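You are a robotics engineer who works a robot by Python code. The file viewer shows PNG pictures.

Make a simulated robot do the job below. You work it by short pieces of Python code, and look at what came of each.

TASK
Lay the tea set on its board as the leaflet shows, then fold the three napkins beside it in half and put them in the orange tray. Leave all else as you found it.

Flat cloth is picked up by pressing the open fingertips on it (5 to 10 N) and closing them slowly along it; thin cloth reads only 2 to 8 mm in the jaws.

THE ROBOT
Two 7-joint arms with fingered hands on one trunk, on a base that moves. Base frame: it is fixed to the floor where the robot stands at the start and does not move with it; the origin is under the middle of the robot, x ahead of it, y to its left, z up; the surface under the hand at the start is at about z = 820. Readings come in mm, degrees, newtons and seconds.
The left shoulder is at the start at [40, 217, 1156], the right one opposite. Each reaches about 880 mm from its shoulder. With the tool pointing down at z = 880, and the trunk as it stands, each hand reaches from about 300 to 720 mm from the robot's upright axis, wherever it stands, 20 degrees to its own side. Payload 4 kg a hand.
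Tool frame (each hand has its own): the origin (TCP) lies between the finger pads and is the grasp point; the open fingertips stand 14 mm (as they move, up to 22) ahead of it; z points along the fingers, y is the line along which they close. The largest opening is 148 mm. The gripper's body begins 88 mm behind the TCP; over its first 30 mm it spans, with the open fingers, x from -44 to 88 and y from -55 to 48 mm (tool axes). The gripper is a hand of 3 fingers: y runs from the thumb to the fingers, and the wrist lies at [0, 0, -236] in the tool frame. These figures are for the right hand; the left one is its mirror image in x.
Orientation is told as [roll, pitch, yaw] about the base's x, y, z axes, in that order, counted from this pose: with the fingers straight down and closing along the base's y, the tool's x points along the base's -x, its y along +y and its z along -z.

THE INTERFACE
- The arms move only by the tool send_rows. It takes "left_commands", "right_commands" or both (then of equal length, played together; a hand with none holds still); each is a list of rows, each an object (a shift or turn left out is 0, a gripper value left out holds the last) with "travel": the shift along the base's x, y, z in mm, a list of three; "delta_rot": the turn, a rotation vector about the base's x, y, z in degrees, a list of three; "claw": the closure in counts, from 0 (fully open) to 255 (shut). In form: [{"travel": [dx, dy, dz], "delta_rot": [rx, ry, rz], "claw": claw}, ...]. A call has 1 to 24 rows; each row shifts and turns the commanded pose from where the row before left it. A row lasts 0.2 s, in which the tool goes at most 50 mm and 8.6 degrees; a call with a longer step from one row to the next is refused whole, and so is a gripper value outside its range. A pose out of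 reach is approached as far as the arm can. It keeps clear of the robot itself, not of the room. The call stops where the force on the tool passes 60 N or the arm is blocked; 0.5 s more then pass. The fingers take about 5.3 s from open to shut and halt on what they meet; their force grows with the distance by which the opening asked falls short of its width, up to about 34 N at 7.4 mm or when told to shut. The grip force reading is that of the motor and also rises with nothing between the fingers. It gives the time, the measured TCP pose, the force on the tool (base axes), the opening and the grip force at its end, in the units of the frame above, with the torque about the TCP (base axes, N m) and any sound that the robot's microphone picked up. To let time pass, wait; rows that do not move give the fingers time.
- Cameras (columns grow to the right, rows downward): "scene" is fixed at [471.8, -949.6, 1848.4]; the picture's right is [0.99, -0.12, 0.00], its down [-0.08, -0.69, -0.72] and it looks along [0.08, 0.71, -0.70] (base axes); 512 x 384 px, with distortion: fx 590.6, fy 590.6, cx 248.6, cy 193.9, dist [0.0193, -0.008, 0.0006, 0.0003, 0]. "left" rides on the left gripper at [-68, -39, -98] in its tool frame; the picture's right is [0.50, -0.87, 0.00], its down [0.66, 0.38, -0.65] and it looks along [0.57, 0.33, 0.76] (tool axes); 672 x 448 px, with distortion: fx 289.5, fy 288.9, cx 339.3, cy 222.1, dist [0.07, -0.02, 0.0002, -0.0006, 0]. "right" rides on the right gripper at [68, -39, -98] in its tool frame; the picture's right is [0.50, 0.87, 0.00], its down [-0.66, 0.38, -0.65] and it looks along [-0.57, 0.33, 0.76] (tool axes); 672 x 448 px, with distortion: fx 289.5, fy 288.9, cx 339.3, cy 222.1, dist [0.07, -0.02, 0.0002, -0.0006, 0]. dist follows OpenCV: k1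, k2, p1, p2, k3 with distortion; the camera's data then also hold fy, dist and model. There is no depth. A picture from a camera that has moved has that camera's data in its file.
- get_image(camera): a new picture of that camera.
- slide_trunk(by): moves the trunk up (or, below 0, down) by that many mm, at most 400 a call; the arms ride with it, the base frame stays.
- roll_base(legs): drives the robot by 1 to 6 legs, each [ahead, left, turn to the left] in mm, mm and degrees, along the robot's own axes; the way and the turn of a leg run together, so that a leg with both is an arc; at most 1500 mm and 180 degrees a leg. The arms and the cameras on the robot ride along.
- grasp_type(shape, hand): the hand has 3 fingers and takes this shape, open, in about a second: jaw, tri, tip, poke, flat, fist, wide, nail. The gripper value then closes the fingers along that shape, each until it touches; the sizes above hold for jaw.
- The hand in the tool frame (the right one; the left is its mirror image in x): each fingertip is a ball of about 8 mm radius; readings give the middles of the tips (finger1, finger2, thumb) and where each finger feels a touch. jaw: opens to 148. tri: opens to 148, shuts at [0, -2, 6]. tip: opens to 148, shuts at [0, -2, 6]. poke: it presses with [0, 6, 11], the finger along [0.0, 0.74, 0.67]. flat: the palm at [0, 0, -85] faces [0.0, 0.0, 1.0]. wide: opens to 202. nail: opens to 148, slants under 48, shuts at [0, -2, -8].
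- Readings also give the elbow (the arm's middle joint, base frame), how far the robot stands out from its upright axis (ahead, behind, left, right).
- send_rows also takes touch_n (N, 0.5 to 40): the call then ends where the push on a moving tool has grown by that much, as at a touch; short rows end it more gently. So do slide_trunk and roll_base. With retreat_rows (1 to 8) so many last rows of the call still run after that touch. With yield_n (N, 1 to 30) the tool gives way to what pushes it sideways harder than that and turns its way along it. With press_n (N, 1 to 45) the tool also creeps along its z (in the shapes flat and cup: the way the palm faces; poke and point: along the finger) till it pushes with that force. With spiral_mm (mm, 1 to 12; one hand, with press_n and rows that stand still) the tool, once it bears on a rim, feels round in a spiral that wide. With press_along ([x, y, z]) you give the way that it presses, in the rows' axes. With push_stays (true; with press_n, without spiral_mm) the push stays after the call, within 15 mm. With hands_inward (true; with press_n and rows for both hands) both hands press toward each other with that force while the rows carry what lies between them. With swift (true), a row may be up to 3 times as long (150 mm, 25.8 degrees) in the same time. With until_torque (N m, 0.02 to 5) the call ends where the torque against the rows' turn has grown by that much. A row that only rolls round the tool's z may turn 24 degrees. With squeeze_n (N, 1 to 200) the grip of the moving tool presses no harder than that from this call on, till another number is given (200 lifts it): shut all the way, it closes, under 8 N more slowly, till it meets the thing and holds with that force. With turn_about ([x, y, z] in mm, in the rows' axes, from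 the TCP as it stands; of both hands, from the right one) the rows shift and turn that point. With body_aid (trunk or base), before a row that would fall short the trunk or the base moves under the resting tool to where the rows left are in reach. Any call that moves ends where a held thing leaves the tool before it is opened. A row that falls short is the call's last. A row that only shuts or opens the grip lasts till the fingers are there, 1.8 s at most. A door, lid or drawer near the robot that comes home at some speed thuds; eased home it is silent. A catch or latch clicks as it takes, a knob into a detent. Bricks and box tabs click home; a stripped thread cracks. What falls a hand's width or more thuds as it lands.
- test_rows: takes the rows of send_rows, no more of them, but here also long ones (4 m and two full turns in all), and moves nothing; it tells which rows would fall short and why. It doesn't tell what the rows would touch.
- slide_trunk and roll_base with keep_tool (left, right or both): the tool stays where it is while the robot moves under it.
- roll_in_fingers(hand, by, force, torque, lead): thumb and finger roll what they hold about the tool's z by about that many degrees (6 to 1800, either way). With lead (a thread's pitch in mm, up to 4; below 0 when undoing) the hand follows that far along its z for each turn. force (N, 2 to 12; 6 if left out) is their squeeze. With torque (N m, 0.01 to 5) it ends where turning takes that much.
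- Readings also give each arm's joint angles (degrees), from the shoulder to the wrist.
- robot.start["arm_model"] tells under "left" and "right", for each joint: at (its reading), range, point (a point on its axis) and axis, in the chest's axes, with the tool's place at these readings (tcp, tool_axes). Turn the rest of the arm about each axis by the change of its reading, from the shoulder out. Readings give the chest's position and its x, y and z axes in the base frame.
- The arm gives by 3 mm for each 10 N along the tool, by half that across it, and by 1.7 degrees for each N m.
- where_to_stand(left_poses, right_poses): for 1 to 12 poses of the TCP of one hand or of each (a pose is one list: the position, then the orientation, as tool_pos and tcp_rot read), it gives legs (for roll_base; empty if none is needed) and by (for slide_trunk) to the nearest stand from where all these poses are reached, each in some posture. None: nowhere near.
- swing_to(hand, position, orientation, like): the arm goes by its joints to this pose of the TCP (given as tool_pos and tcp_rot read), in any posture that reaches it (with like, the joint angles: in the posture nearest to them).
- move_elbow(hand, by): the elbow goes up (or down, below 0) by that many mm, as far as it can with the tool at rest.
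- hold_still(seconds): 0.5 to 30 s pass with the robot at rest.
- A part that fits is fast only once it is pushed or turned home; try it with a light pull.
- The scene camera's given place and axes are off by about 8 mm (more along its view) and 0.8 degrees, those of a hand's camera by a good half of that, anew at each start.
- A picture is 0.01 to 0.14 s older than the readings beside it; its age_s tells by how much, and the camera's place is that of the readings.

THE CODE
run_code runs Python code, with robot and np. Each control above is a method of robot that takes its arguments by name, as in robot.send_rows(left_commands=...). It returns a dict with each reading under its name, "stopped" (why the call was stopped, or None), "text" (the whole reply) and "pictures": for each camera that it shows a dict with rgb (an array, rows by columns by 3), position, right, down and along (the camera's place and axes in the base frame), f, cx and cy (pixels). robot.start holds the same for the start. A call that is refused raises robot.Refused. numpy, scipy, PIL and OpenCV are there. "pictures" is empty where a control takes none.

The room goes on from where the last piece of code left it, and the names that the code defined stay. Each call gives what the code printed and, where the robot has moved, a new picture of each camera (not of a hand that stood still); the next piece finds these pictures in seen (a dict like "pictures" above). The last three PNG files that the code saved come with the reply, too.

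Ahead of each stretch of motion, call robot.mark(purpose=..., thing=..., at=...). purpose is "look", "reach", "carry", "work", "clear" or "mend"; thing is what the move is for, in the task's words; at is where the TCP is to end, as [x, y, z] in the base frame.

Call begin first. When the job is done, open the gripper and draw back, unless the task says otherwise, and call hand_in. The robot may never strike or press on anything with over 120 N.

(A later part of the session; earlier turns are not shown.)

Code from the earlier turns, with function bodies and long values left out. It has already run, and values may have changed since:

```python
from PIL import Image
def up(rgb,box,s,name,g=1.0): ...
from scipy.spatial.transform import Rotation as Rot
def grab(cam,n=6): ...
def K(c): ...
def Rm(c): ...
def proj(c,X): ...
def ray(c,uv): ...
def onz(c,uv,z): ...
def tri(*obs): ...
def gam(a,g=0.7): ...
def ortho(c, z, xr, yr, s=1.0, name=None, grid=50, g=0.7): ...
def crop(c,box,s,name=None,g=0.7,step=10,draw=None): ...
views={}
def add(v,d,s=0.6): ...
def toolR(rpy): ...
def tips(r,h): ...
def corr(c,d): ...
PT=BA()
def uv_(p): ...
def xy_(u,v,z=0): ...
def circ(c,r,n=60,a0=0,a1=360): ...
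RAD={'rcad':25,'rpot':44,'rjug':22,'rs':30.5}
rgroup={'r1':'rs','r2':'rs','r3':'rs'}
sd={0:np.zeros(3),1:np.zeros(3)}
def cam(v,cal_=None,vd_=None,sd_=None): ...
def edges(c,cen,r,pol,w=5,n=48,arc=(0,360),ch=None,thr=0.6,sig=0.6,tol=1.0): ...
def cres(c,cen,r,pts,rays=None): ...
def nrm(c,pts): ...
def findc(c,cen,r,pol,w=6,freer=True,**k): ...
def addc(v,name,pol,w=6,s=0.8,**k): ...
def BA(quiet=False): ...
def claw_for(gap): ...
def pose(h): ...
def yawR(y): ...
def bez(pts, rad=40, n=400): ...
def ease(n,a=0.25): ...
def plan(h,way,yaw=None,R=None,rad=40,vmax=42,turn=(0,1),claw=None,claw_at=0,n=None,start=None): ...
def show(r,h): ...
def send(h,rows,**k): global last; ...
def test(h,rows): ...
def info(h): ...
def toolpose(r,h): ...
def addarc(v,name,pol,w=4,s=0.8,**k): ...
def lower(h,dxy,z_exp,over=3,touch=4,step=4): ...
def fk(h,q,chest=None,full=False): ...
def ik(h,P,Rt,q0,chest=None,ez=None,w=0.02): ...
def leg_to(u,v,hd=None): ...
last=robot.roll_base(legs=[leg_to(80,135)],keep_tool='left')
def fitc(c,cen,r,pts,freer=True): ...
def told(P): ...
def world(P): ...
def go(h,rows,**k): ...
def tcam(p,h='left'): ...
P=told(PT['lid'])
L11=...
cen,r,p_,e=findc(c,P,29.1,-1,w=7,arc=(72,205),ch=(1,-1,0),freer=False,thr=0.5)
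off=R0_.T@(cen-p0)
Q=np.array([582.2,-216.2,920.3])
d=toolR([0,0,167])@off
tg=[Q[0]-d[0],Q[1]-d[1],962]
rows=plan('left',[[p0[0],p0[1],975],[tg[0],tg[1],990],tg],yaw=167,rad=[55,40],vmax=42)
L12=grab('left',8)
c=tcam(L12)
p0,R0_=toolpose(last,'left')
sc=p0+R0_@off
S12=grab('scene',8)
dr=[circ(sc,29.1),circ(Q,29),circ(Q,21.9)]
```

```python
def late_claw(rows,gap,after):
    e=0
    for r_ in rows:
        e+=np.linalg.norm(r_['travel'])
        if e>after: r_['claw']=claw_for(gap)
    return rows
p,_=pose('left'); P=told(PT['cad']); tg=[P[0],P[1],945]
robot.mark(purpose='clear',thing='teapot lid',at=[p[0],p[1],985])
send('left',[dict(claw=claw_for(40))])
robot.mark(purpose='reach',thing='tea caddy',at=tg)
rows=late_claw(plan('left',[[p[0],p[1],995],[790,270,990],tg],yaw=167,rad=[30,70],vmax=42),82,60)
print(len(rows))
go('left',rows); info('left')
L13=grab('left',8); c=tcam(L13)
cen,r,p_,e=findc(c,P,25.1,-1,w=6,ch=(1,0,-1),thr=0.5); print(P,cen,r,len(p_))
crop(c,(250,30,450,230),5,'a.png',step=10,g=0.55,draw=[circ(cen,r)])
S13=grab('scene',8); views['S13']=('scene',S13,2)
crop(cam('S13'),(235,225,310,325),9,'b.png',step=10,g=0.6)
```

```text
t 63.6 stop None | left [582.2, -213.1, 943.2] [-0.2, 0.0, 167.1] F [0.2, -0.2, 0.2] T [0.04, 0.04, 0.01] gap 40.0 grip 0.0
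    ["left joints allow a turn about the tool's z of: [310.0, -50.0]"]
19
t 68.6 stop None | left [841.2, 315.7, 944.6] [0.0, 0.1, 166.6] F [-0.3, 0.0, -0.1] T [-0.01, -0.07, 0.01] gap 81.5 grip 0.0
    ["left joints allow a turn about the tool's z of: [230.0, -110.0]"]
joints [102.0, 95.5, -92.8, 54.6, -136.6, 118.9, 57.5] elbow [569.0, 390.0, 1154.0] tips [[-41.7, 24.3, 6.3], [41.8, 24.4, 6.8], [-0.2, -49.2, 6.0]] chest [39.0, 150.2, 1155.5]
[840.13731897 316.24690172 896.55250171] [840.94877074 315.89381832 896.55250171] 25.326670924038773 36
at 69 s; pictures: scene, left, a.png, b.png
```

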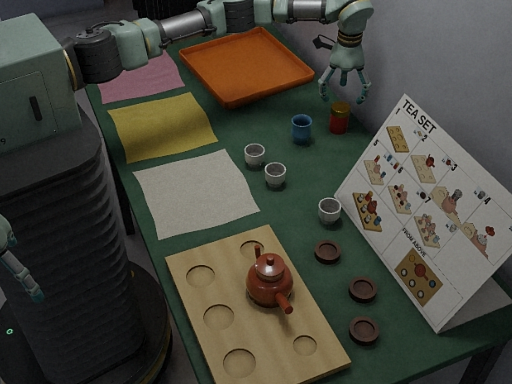

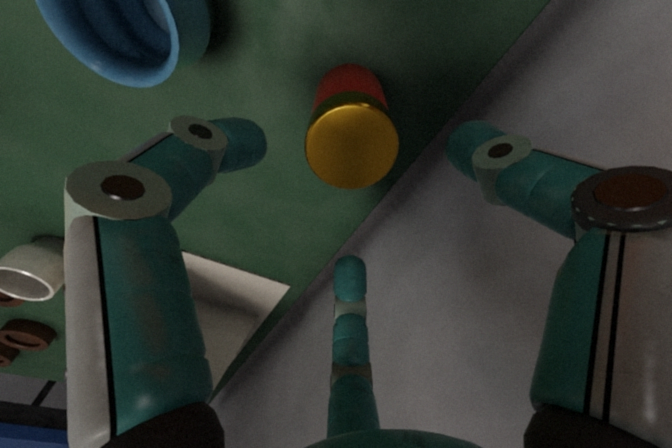

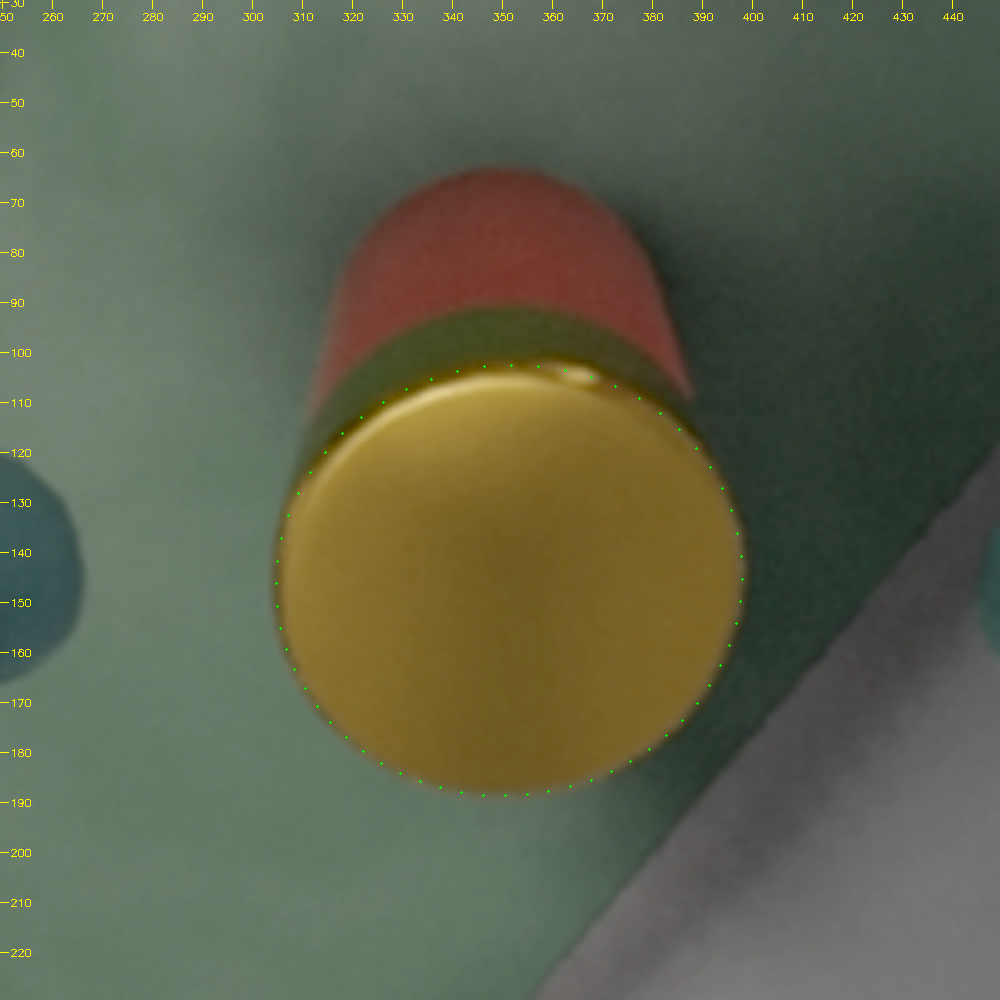

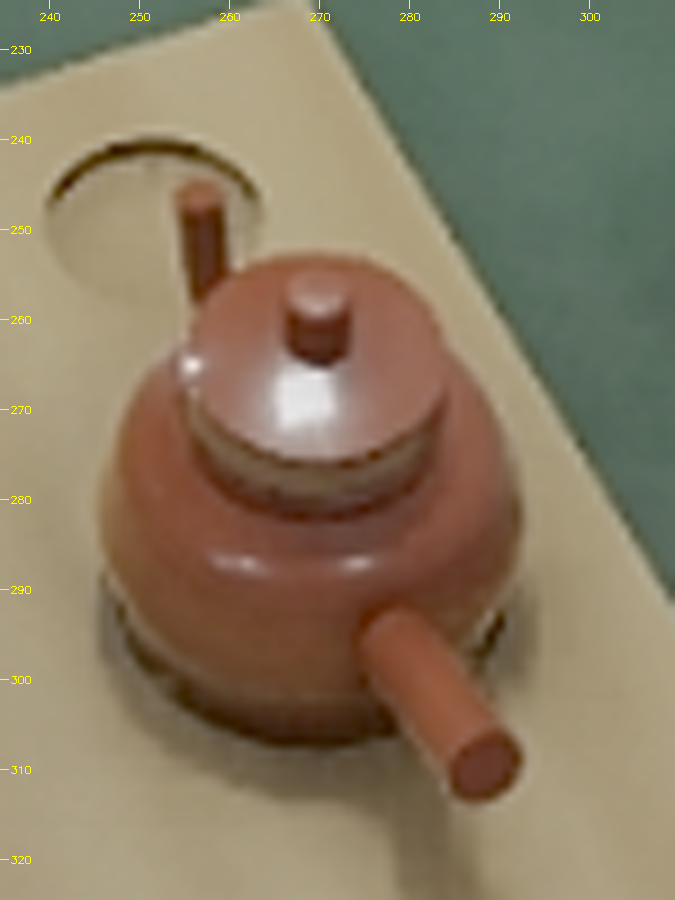

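```python
GC=np.array([0.3,1.8,0])
def grip_at(h,cen,z,yaw,gap,sq,thing,vmax=13,pre=None):
    d=toolR([0,0,yaw])@GC*(1 if h=='left' else 0); tg=[cen[0]-d[0],cen[1]-d[1],z]; p,_=pose(h)
    robot.mark(purpose='reach',thing=thing,at=tg)
    f0=np.array(last[h+'_ft_force'])
    if go(h,plan(h,[[tg[0],tg[1],(z+p[2])/2+8],tg],yaw=yaw,rad=15,vmax=vmax,claw=None if pre is None else claw_for(pre))) and np.linalg.norm(last[h+'_ft_force']-f0)<3:
        send(h,[dict(claw=claw_for(gap))],squeeze_n=sq); info(h); return True
    return False
if grip_at('left',cen,876,167,35,12,'tea caddy'):
    L14=grab('left',8); c=tcam(L14)
    cen2,r,p_,e=findc(c,cen,25.3,-1,w=8,ch=(1,0,-1),thr=0.5); print(cen2,r,len(p_))
    crop(c,(240,80,460,340),4,'a.png',step=10,g=0.5,draw=[circ(cen2,r),circ([*cen2[:2],820.6],24.5)])
```

```text
t 70.5 stop None | left [840.4, 317.5, 876.4] [0.0, 0.0, 167.1] F [-0.2, 0.1, 0.5] T [-0.02, -0.03, 0.01] gap 81.5 grip 0.1
    ["left joints allow a turn about the tool's z of: [240.0, -100.0]"]
t 71.7 stop None | left [840.7, 317.5, 875.9] [0.0, 0.0, 167.1] F [0.1, -0.1, 0.4] T [0.01, 0.03, 0.02] gap 45.3 grip 12.0
    ['left_touch: [[-22.4, 13.1, 6.1], [22.0, 11.8, 5.7], [-0.6, -23.9, 4.9]]', "left joints allow a turn about the tool's z of: [240.0, -100.0]"]
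joints [98.2, 95.5, -106.4, 54.0, -116.3, 99.5, 67.5] elbow [568.9, 390.0, 1147.0] tips [[-25.6, 15.4, 5.3], [26.5, 15.1, 5.7], [-0.9, -29.4, 5.1]] chest [39.2, 150.2, 1155.5]
[841.20362145 315.858684   896.55250171] 25.337766093166206 34
at 72 s; pictures: scene, left, a.png
```

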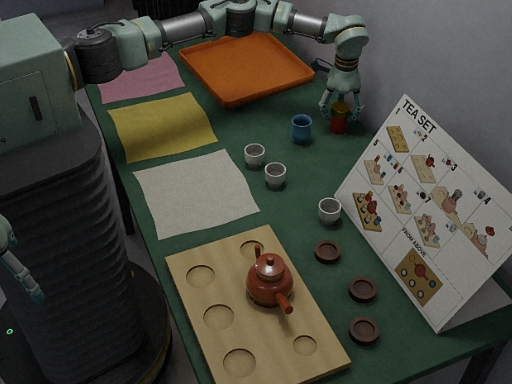

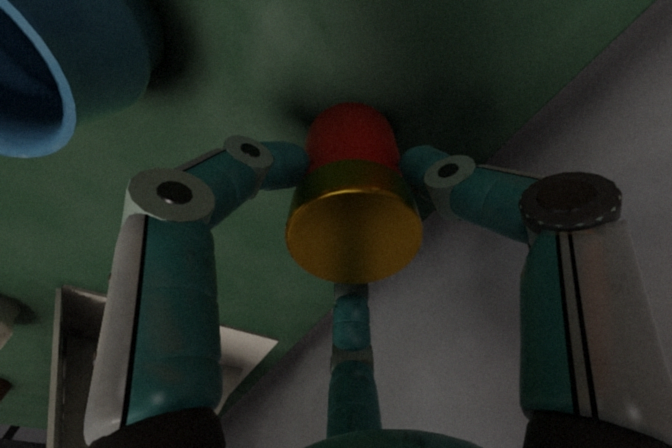

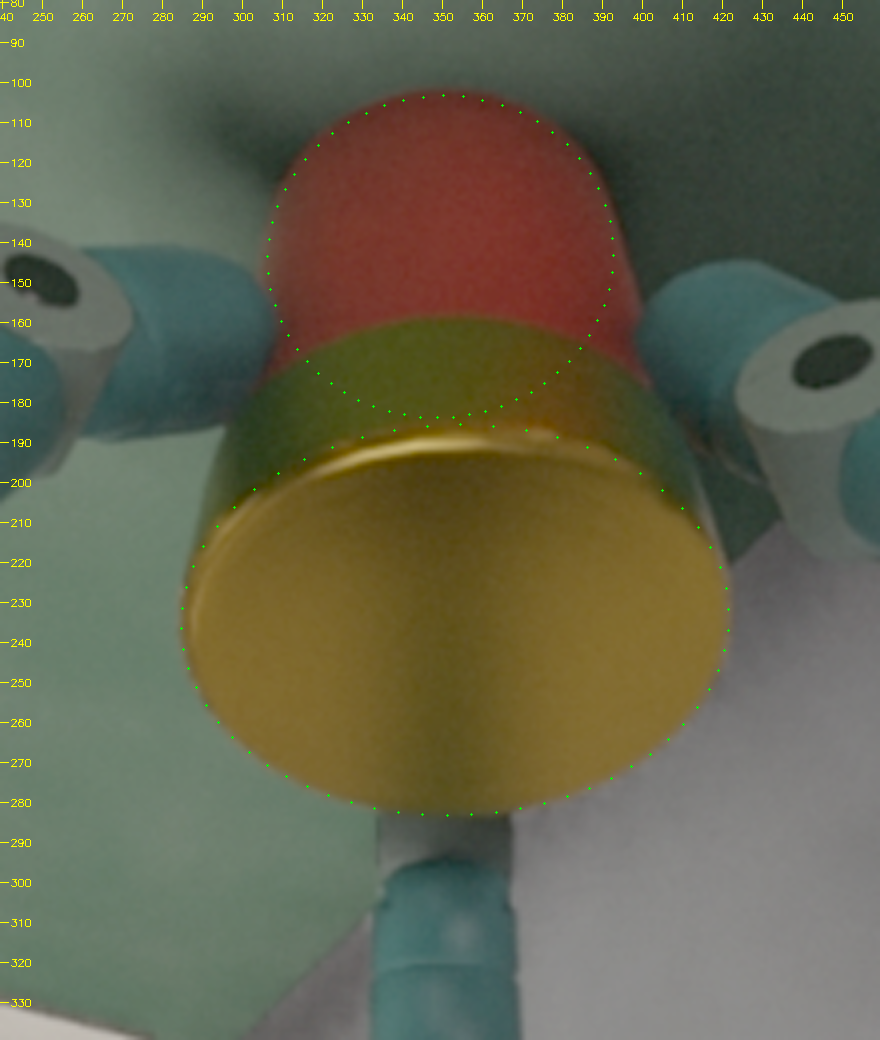

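```python
def plan2(h,way,yaw=None,R=None,rad=40,vmax=46,acc=14,s0=0,v0=14,s1=0,v1=14,turn=(0,1),claw=None,claw_after=0,start=None):
    p0,R0_=pose(h) if start is None else start
    f,L=bez([p0]+list(way),rad)
    y0=R0_.as_euler('xyz',degrees=True)[2]
    if R is None:
        dy=((y0 if yaw is None else yaw)-y0+180)%360-180; tilt=(yawR(y0)*R0_.inv()).as_rotvec()
        Rf=lambda g: yawR(dy*g)*Rot.from_rotvec(tilt*g)*R0_; ang=abs(dy)+np.degrees(np.linalg.norm(tilt))
    else:
        rv=(R*R0_.inv()).as_rotvec(); Rf=lambda g: Rot.from_rotvec(rv*g)*R0_; ang=np.degrees(np.linalg.norm(rv))
    s=np.linspace(0,L,600); v=np.full(600,float(vmax)); ds=s[1]
    v[s<s0]=min(v0,vmax); v[s>L-s1]=min(v1,vmax)
    m=(s>=turn[0]*L-10)&(s<=turn[1]*L+10); v[m]=np.minimum(v[m],8.2/max(ang,1e-6)*(turn[1]-turn[0])*L)
    v[0]=v[-1]=1.5
    for i in range(1,600): v[i]=min(v[i],np.sqrt(v[i-1]**2+2*acc*ds))
    for i in range(598,-1,-1): v[i]=min(v[i],np.sqrt(v[i+1]**2+2*acc*ds))
    t=np.r_[0,np.cumsum(ds/(0.5*(v[1:]+v[:-1])))]; n=int(np.ceil(t[-1]))
    e=np.interp(np.linspace(0,t[-1],n+1),t,s)/L
    Pp=f(e); Rs=[Rf(x) for x in np.clip((e-turn[0])/(turn[1]-turn[0]),0,1)]
    rows=[dict(travel=(Pp[i+1]-Pp[i]).round(3).tolist(),delta_rot=(Rs[i+1]*Rs[i].inv()).as_rotvec(degrees=True).round(3).tolist()) for i in range(n)]
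    if claw is not None:
        for i in range(n):
            if e[i]*L>=claw_after or i==n-1: rows[i]['claw']=int(claw)
    return rows
p0,R0_=toolpose(last,'left'); off=R0_.T@(np.array([*cen2[:2],820.6])-p0); print('off',off)
Q=told(PT['rcad']); d=toolR([0,0,167])@off
tg=[Q[0]-d[0],Q[1]-d[1],Q[2]+9-d[2]]
rows=plan2('left',[[p0[0],p0[1],975],[tg[0],tg[1],975],tg],yaw=167,rad=[50,35],vmax=42,s1=50,v1=14)
print(len(rows),tg)
robot.mark(purpose='carry',thing='tea caddy',at=tg)
go('left',rows); info('left')
L15=grab('left',8); c=tcam(L15); p0,R0_=toolpose(last,'left'); sc=p0+R0_@off
cm,rm,p_,e=findc(c,Q,26.9,1,w=4,arc=(70,205),freer=False,thr=1); print('recess',cm,Q,len(p_))
cb,rb,p_,e=findc(c,sc,24.7,-1,w=3,arc=(70,205),freer=False,thr=1,ch=(1,-2,0)); print('bottom',cb,sc,len(p_))
crop(c,(270,60,430,220),6,'a.png',step=10,g=0.55,draw=[circ(cm,26.9),circ(cb,24.7)])
```

```text
off [ 0.85733463  1.48745759 55.3       ]
21 [557.1260476587116, -104.03703138996875, 904.52608307621]
t 76.4 stop None | left [556.9, -104.3, 905.4] [-0.1, -0.1, 167.1] F [0.1, 0.1, 0.0] T [-0.03, 0.01, 0.01] gap 45.3 grip 12.1
    ['left_touch: [[-21.8, 12.9, 4.5], [21.5, 12.3, 6.6], [0.5, -23.9, 4.6]]', "left joints allow a turn about the tool's z of: [330.0, -50.0]"]
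joints [89.0, 60.4, -91.0, 105.5, -125.2, 107.1, 150.7] elbow [610.0, 173.0, 1153.0] tips [[-25.6, 15.4, 5.3], [26.5, 15.1, 5.7], [-0.9, -29.4, 5.1]] chest [38.6, 148.3, 1155.9]
recess [ 557.50579697 -105.97306588  840.22608308] [ 557.62680371 -105.67922387  840.22608308] 48
bottom [ 555.81584671 -106.23216301  850.09607602] [ 557.33108307 -105.82568447  850.09607602] 38
at 76 s; pictures: scene, left, a.png
```

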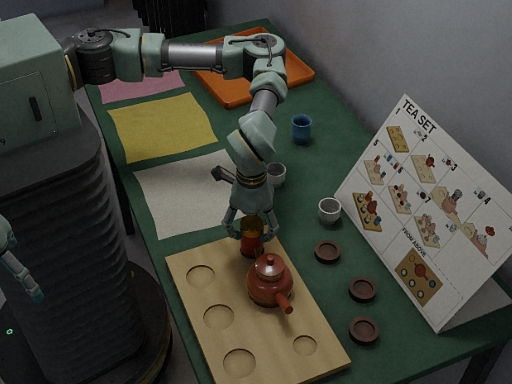

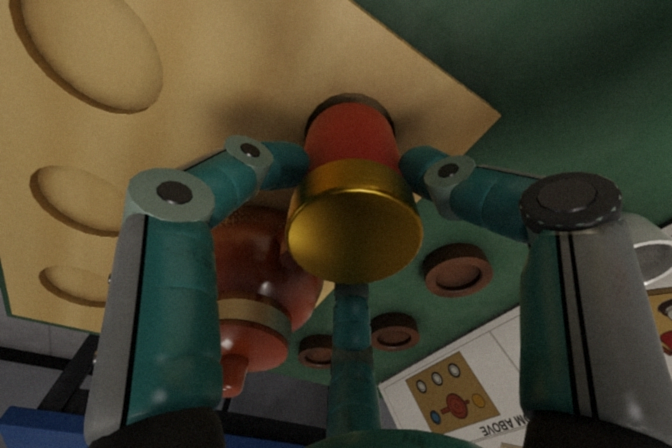

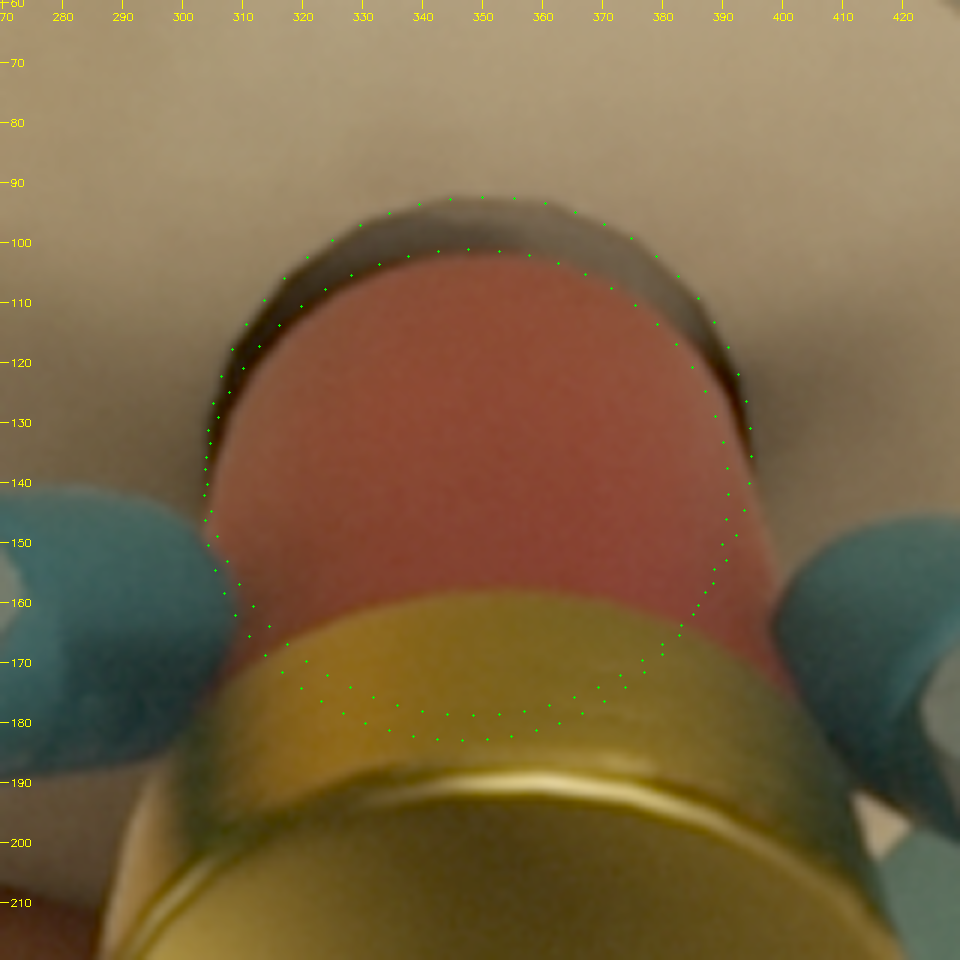

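```python
robot.mark(purpose='carry',thing='tea caddy',at=[557.3,-104.3,890])
lower('left',[0.4,0],890,over=3,touch=3,step=3)
```

```text
t 78.2 stop None | left [557.4, -104.3, 889.0] [0.0, 0.0, 167.1] F [-0.2, 0.1, 2.7] T [-0.06, 0.04, 0.01] gap 45.9 grip 11.7
    ['left_touch: [[-20.0, 13.2, 5.4], [23.0, 11.3, 5.1], [-0.3, -24.3, 4.8]]', "left joints allow a turn about the tool's z of: [330.0, -50.0]"]
at 78 s; pictures: scene, left
```

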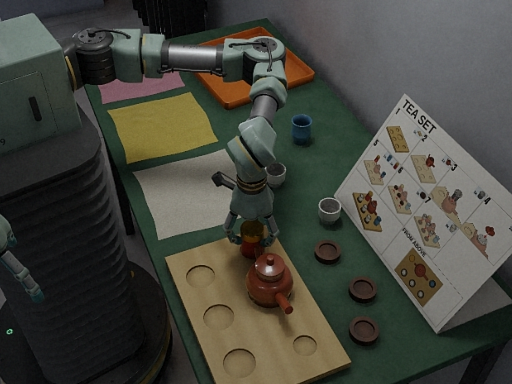

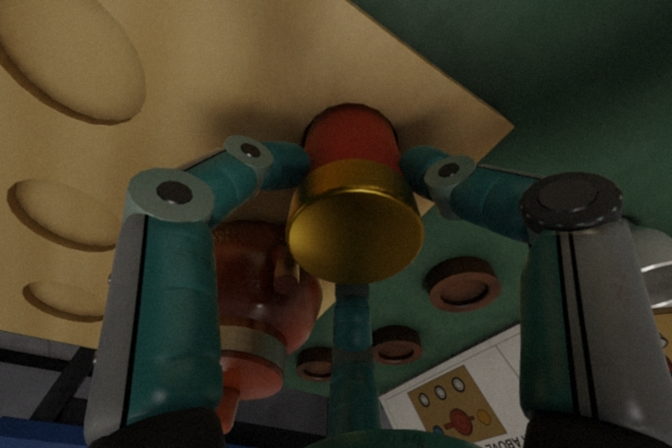

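```python
def release_to(h,gap,ztop,way,yaw,pre,thing,nxt,rad=None,s0=45,turn=None,R=None,s1=0):
    p,_=pose(h)
    robot.mark(purpose='clear',thing=thing,at=[p[0],p[1],ztop])
    send(h,[dict(claw=claw_for(gap))])
    p,_=pose(h); way=[[p[0],p[1],ztop]]+way; L=bez([p]+way)[1]
    rows=plan2(h,way,yaw=yaw,R=R,rad=rad or [30]+[60]*(len(way)-2),s0=s0,v0=16,s1=s1,turn=turn or ((ztop-p[2]-20)/L,0.97),claw=claw_for(pre),claw_after=ztop-p[2])
    robot.mark(purpose='reach',thing=nxt,at=list(way[-1])); print(len(rows))
    return go(h,rows)
P=told(PT['jug']); tg=[P[0],P[1],935]
release_to('left',76,970,[[700,215,965],tg],148,84,'tea caddy','blue jug'); info('left')
L16=grab('left',8); c=tcam(L16)
cen,r,p_,e=findc(c,P,25.5,2,w=6,thr=0.5); print(P,cen,r,len(p_))
crop(c,(250,30,450,230),5,'a.png',step=10,g=0.55,draw=[circ(cen,r),circ([*cen[:2],820.6],21)])
jp=PT['jug']; dr=[circ(jp,26.3),circ([*jp[:2],820.6],21),circ([*jp[:2],845],26),circ([*jp[:2],872],23)]
a=crop(cam('S0'),(282,108,322,152),14,step=10,draw=dr); b=crop(cam('L1'),(200,316,244,360),14,step=10,draw=dr,g=0.6)
Image.fromarray(np.hstack([a,b])).save('b.png')
```

```text
t 79.6 stop None | left [557.7, -104.1, 887.5] [-0.1, -0.1, 167.1] F [0.5, 0.6, 0.2] T [-0.09, 0.07, 0.02] gap 75.6 grip 0.1
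    ["left joints allow a turn about the tool's z of: [330.0, -50.0]"]
16
t 83.3 stop None | left [728.3, 277.7, 935.0] [0.0, 0.2, 147.9] F [-0.3, 0.0, 0.4] T [0.0, -0.07, 0.03] gap 83.7 grip 0.0
    ["left joints allow a turn about the tool's z of: [250.0, -130.0]"]
joints [99.2, 109.8, -91.7, 95.0, -133.2, 119.5, 64.9] elbow [516.0, 463.0, 1140.0] tips [[-42.8, 25.3, 6.2], [42.6, 25.0, 5.3], [-0.5, -50.6, 6.1]] chest [38.5, 150.4, 1155.2]
[728.55426181 277.78202272 889.8387586 ] [729.35972521 277.20471772 889.8387586 ] 26.080727961016855 33
at 83 s; pictures: scene, left, a.png, b.png
```

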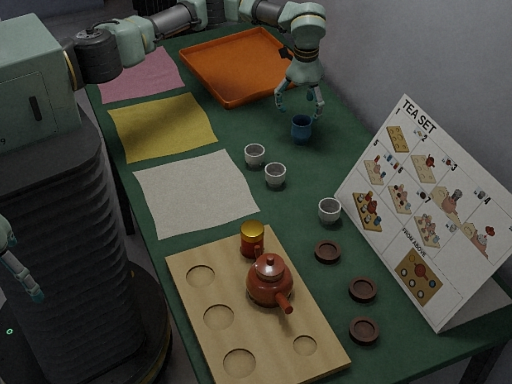

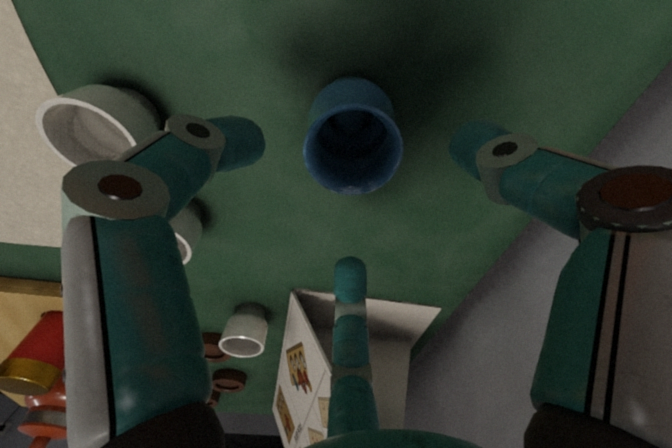

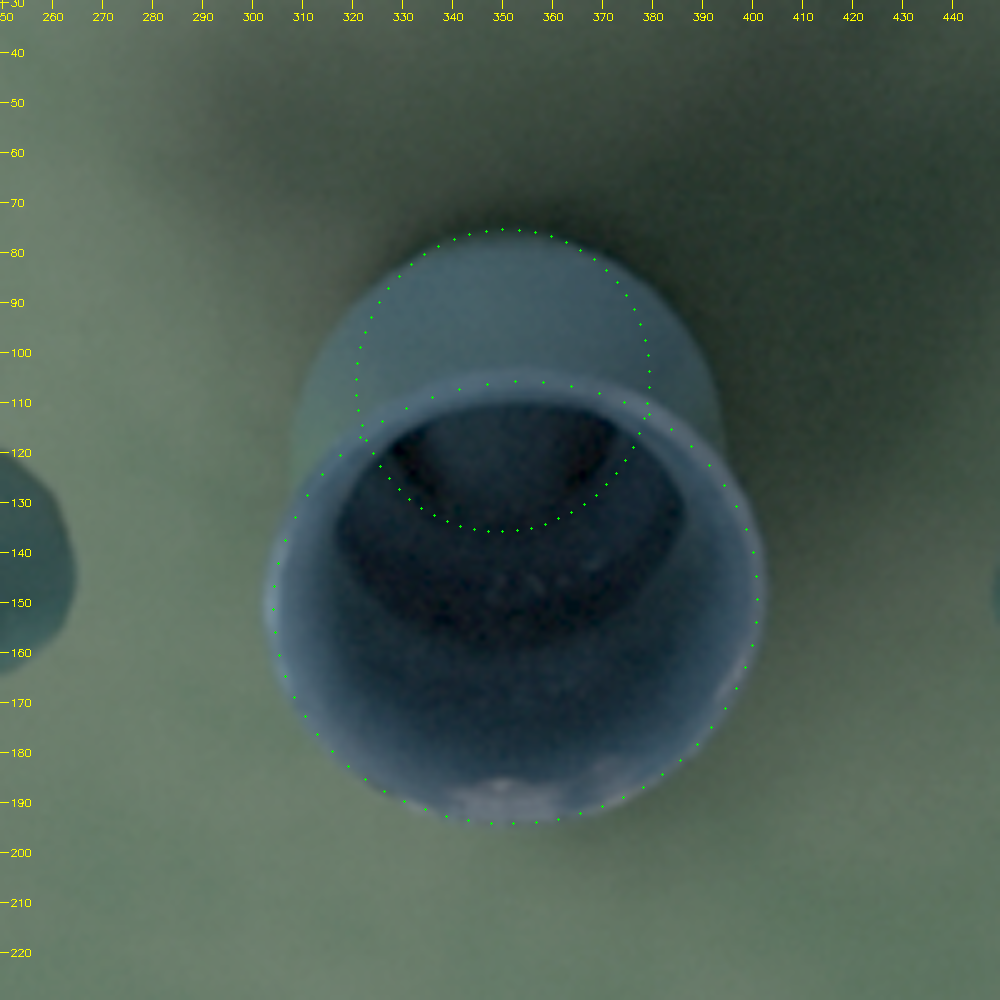

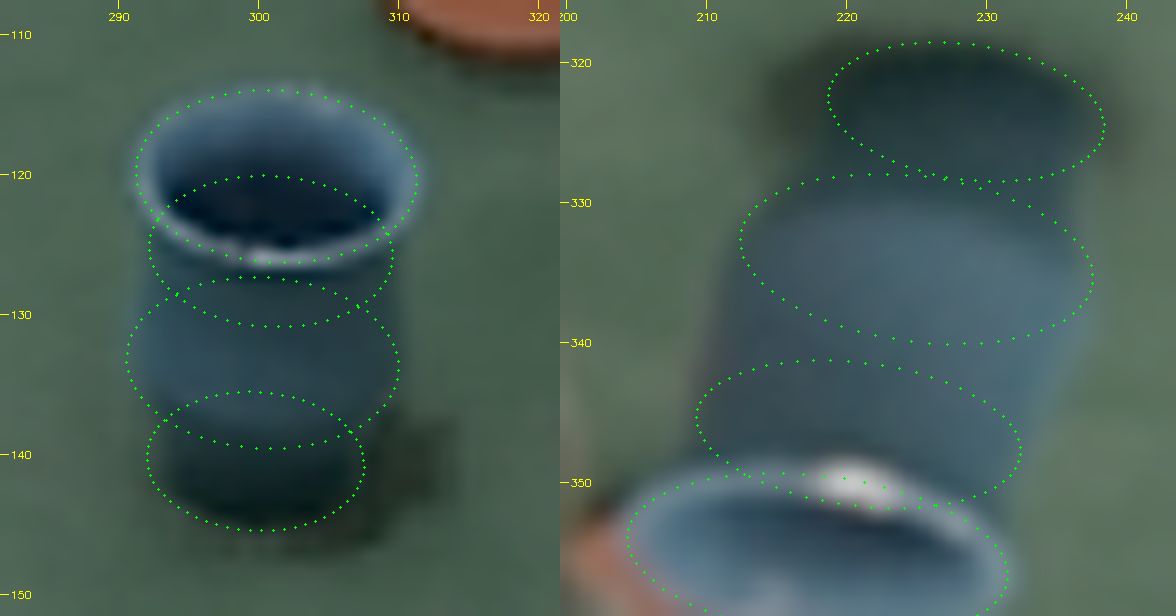

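```python
cen=np.array([729.0,277.6,889.8])
if grip_at('left',cen,880,148,34,11,'blue jug'):
    L17=grab('left',8); c=tcam(L17)
    cen2,r,p_,e=findc(c,cen,27,-1,w=6,ch=(0,-1,1.2),thr=0.5,arc=(180,420)); print(cen2,r,len(p_))
    crop(c,(250,90,450,310),4.5,'a.png',step=10,g=0.5,draw=[circ(cen2,r),circ([*cen2[:2],820.6],21)])
```

```text
t 85.0 stop None | left [730.0, 278.9, 879.9] [0.0, 0.0, 147.9] F [-0.2, 0.6, 0.4] T [-0.1, -0.03, 0.02] gap 83.7 grip 0.1
    ["left joints allow a turn about the tool's z of: [250.0, -120.0]"]
t 86.2 stop None | left [730.1, 278.8, 879.6] [0.0, 0.0, 147.9] F [0.4, 0.5, 0.5] T [-0.09, 0.06, 0.03] gap 46.5 grip 11.2
    ['left_touch: [[-22.1, 11.6, 5.8], [21.7, 13.1, 5.8], [-0.9, -24.1, 6.0]]', "left joints allow a turn about the tool's z of: [250.0, -120.0]"]
joints [104.7, 110.3, -104.8, 94.0, -129.9, 108.5, 70.1] elbow [515.0, 463.0, 1123.0] tips [[-25.8, 14.7, 4.0], [25.9, 14.6, 5.3], [0.6, -28.6, 5.2]] chest [38.7, 150.3, 1155.2]
[729.83302536 277.91449661 889.8       ] 26.804066038522446 45
at 86 s; pictures: scene, left, a.png
```

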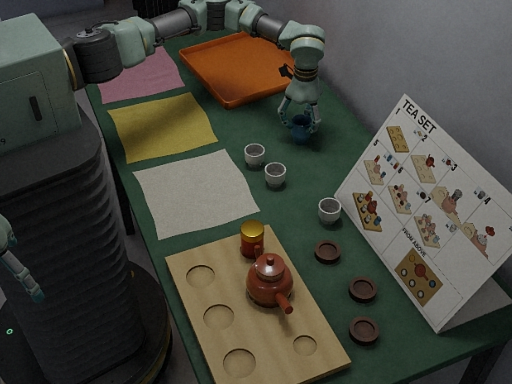

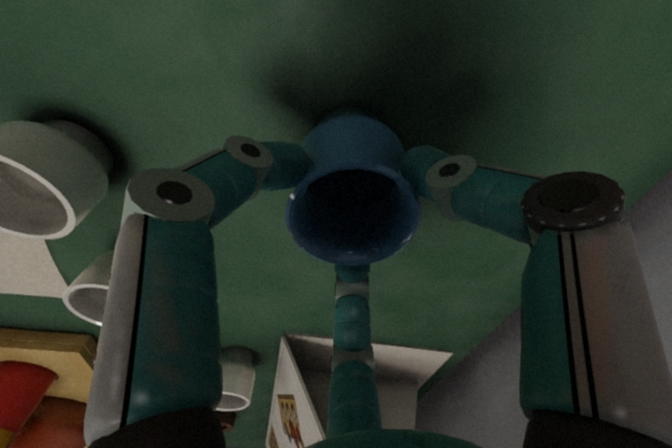

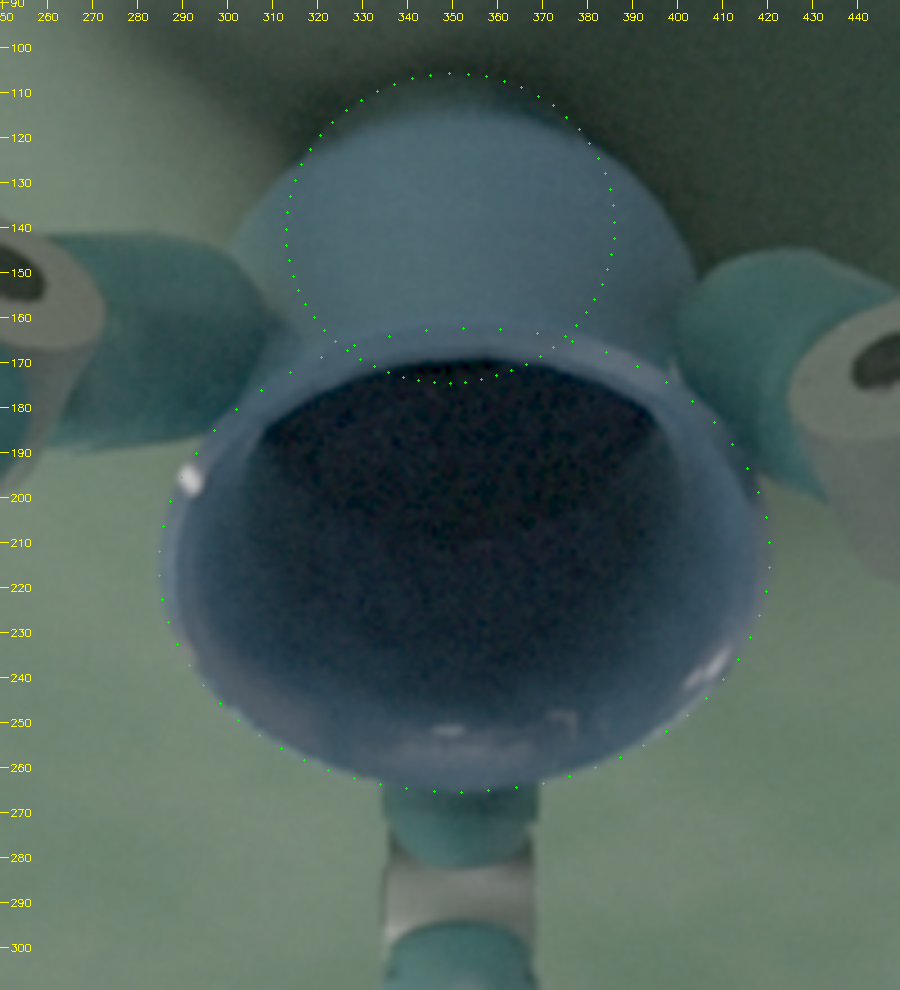

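```python
p0,R0_=toolpose(last,'left'); off=R0_.T@(np.array([*cen2[:2],820.6])-p0); print('off',off)
Q=PT['rjug']; d=toolR([0,0,148])@off
tg=[Q[0]-d[0],Q[1]-d[1],Q[2]+9-d[2]]
robot.mark(purpose='carry',thing='blue jug',at=tg)
if go('left',plan2('left',[[p0[0],p0[1],985],xy_(680,-60,990)],yaw=148,rad=[60],vmax=40)):
    last=robot.roll_base(legs=[leg_to(80,-25)]); show(last,'left'); print(last['robot x, y, heading'])
    STAND=3; sd[3]=np.zeros(3)
    rows=plan2('left',[xy_(600,-480,990),[tg[0],tg[1],975],tg],yaw=148,rad=[60,35],vmax=42,s1=50,v1=14)
    print(len(rows),tg)
    if not last['stopped'] and go('left',rows):
        info('left')
        L18=grab('left',8); views['L18']=('left',L18,3); c=tcam(L18); p0,R0_=toolpose(last,'left'); sc=p0+R0_@off
        S18=grab('scene',8); views['S18']=('scene',S18,3)
        dr=[circ(Q,23.2),circ(sc,19.7),circ(sc+[0,0,69.2],26.8),[PT['bFR']],circ(PT['r3'],31),circ(PT['s3'],28)]
        crop(c,(0,0,672,448),2,'a.png',step=20,g=0.6,draw=dr)
        crop(cam('S18'),(275,300,345,370),12,'b.png',step=10,g=0.6,draw=dr)
```

```text
off [ 0.24439518  0.89199928 59.        ]
t 88.5 stop None | left [667.2, 142.9, 990.2] [-0.1, 0.0, 148.0] F [0.1, 0.3, -0.3] T [-0.06, 0.01, 0.01] gap 46.5 grip 10.9
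    ['left_touch: [[-22.7, 12.0, 5.4], [20.9, 12.8, 6.2], [-1.1, -23.8, 6.0]]', "left joints allow a turn about the tool's z of: [260.0, -90.0]"]
t 90.9 stop None | left [713.6, -9.4, 990.6] [0.0, 0.0, 147.9] F [0.3, 0.3, -0.6] T [-0.04, 0.05, 0.02] gap 46.2 grip 11.3
    ['left_touch: [[-22.6, 11.9, 6.3], [21.3, 13.2, 5.9], [-1.4, -24.0, 6.1]]']
[77.4, -0.8, -62.7]
16 [633.5850791627116, -353.43742670435944, 908.2260830762099]
t 95.1 stop None | left [633.6, -354.2, 908.1] [0.0, 0.0, 147.9] F [-0.2, 0.4, -0.2] T [-0.07, -0.05, 0.02] gap 46.2 grip 11.0
    ['left_touch: [[-22.2, 11.5, 6.1], [21.2, 12.8, 6.3], [-1.3, -24.5, 6.0]]', "left joints allow a turn about the tool's z of: [300.0, -70.0]"]
joints [83.1, 45.4, -79.6, 80.1, -134.5, 115.8, 115.9] elbow [632.0, -71.0, 1129.0] tips [[-27.3, 15.4, 6.0], [25.9, 14.6, 5.3], [0.6, -28.6, 5.2]] chest [85.2, -5.5, 1155.6]
at 95 s; pictures: scene, right, left, a.png, b.png
```

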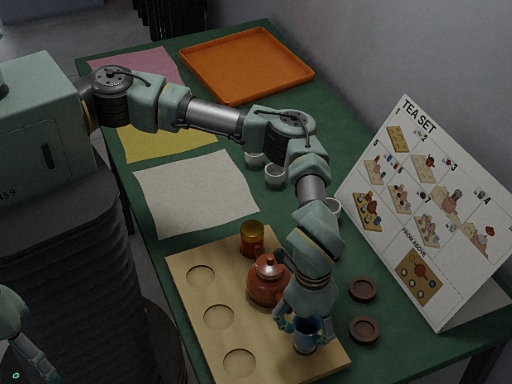

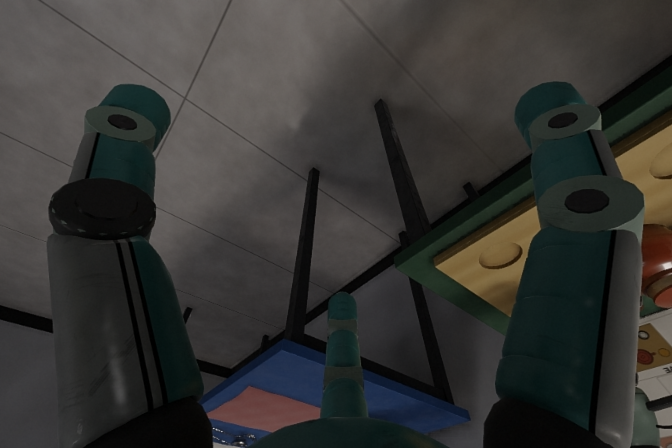

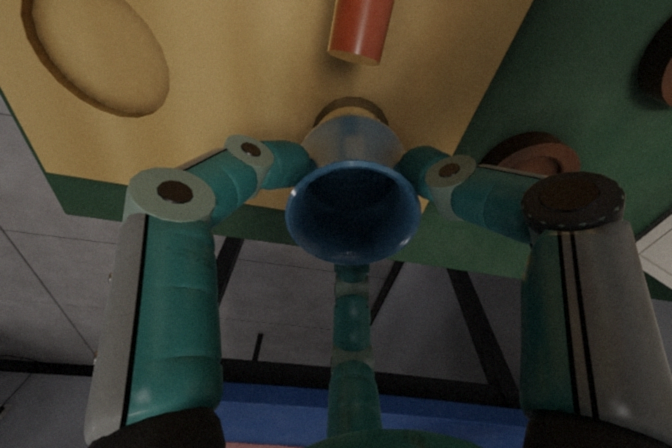

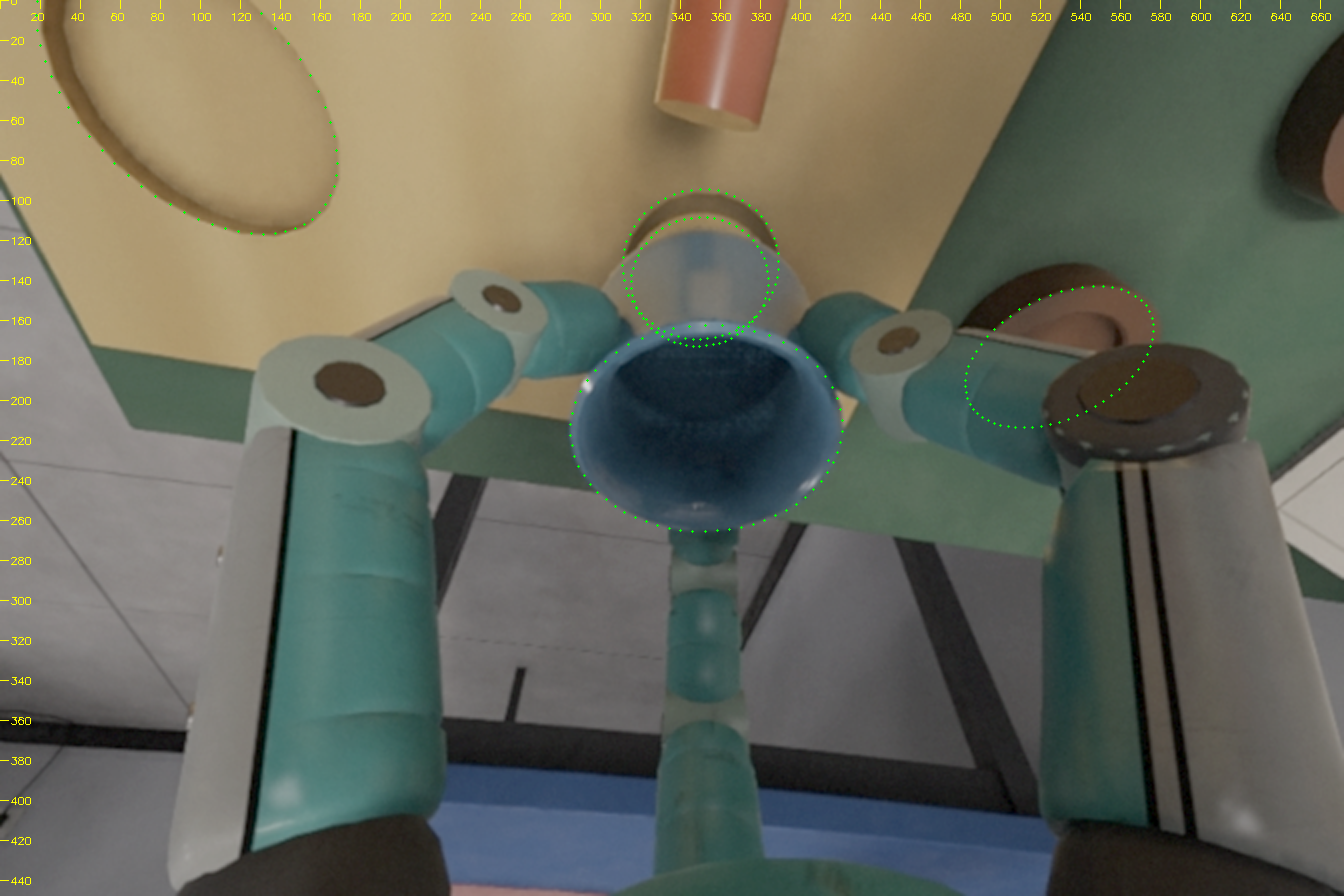

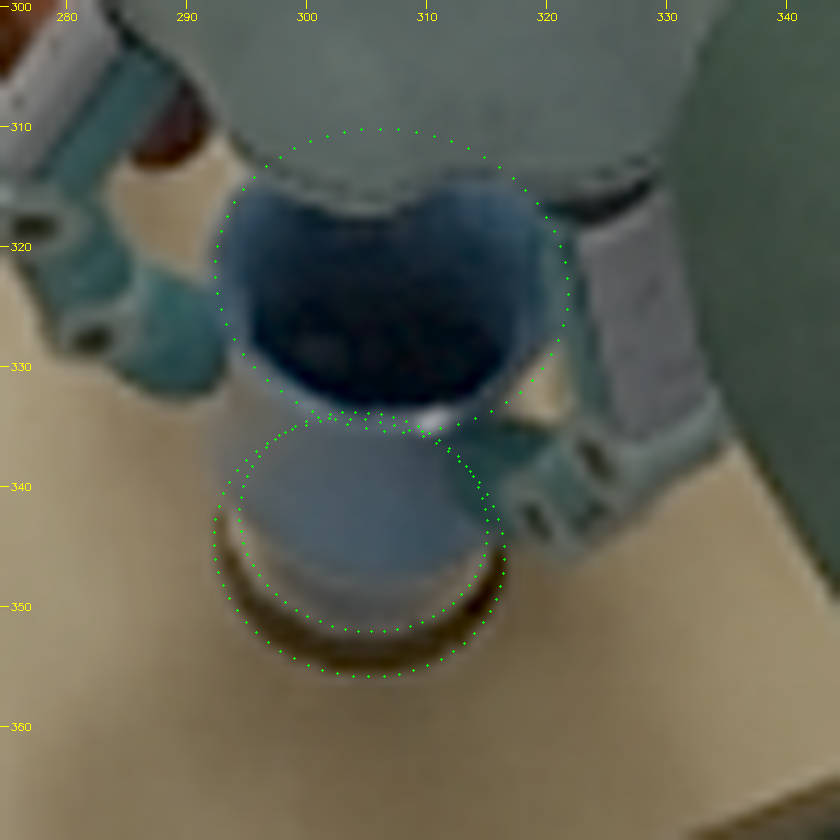

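```python
robot.mark(purpose='carry',thing='blue jug',at=[634,-354.6,893])
lower('left',[0.3,-0.5],893,over=2.5,touch=3,step=3)
addarc('L18','r3',1,w=3,n=40,thr=2.5)
RAD.update(sauc=28.5); rgroup.update(s1='sauc',s2='sauc',s3='sauc')
dr=[circ(PT[k],28.5) for k in ('s1','s2','s3')]+[circ(PT[k],19) for k in ('s1','s2','s3')]+[circ([*PT[k][:2],820.6],28.5) for k in ('s1','s2','s3')]
crop(cam('L5'),(345,205,520,305),7,'a.png',step=10,g=0.6,draw=dr)
crop(cam('L2'),(400,255,545,355),8,'b.png',step=10,g=0.6,draw=dr)
```

```text
t 97.2 stop stopped in row 6 (left hand): the force on the tool changed by as much as was asked; the commanded pose now lies on the row's line, as far along as the tool got | left [634.3, -353.7, 893.2] [-0.1, -0.1, 147.9] F [-0.3, 0.5, 0.7] T [-0.11, -0.02, 0.03] gap 46.5 grip 11.1
    ['left_touch: [[-21.8, 12.5, 5.3], [20.7, 12.8, 5.6], [-0.7, -23.7, 5.2]]', "left joints allow a turn about the tool's z of: [300.0, -70.0]", "stopped in row 6 (left hand): the force on the tool changed by as much as was asked; the commanded pose now lies on the row's line, as far along as the tool got"]
L18 r3 29 [-1.7 -0.8 -1.7 -0.9 -1.  -0.5 -0.8 -0.5  2.8  1.9  2.4  1.3  1.4  0.8
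  1.3  0.2  0.6  0.1  0.4 -0.3  0.1 -0.5 -0.3 -1.1 -0.7 -1.3 -1.2 -1.5
 -1.1]
at 97 s; pictures: scene, left, a.png, b.png
```

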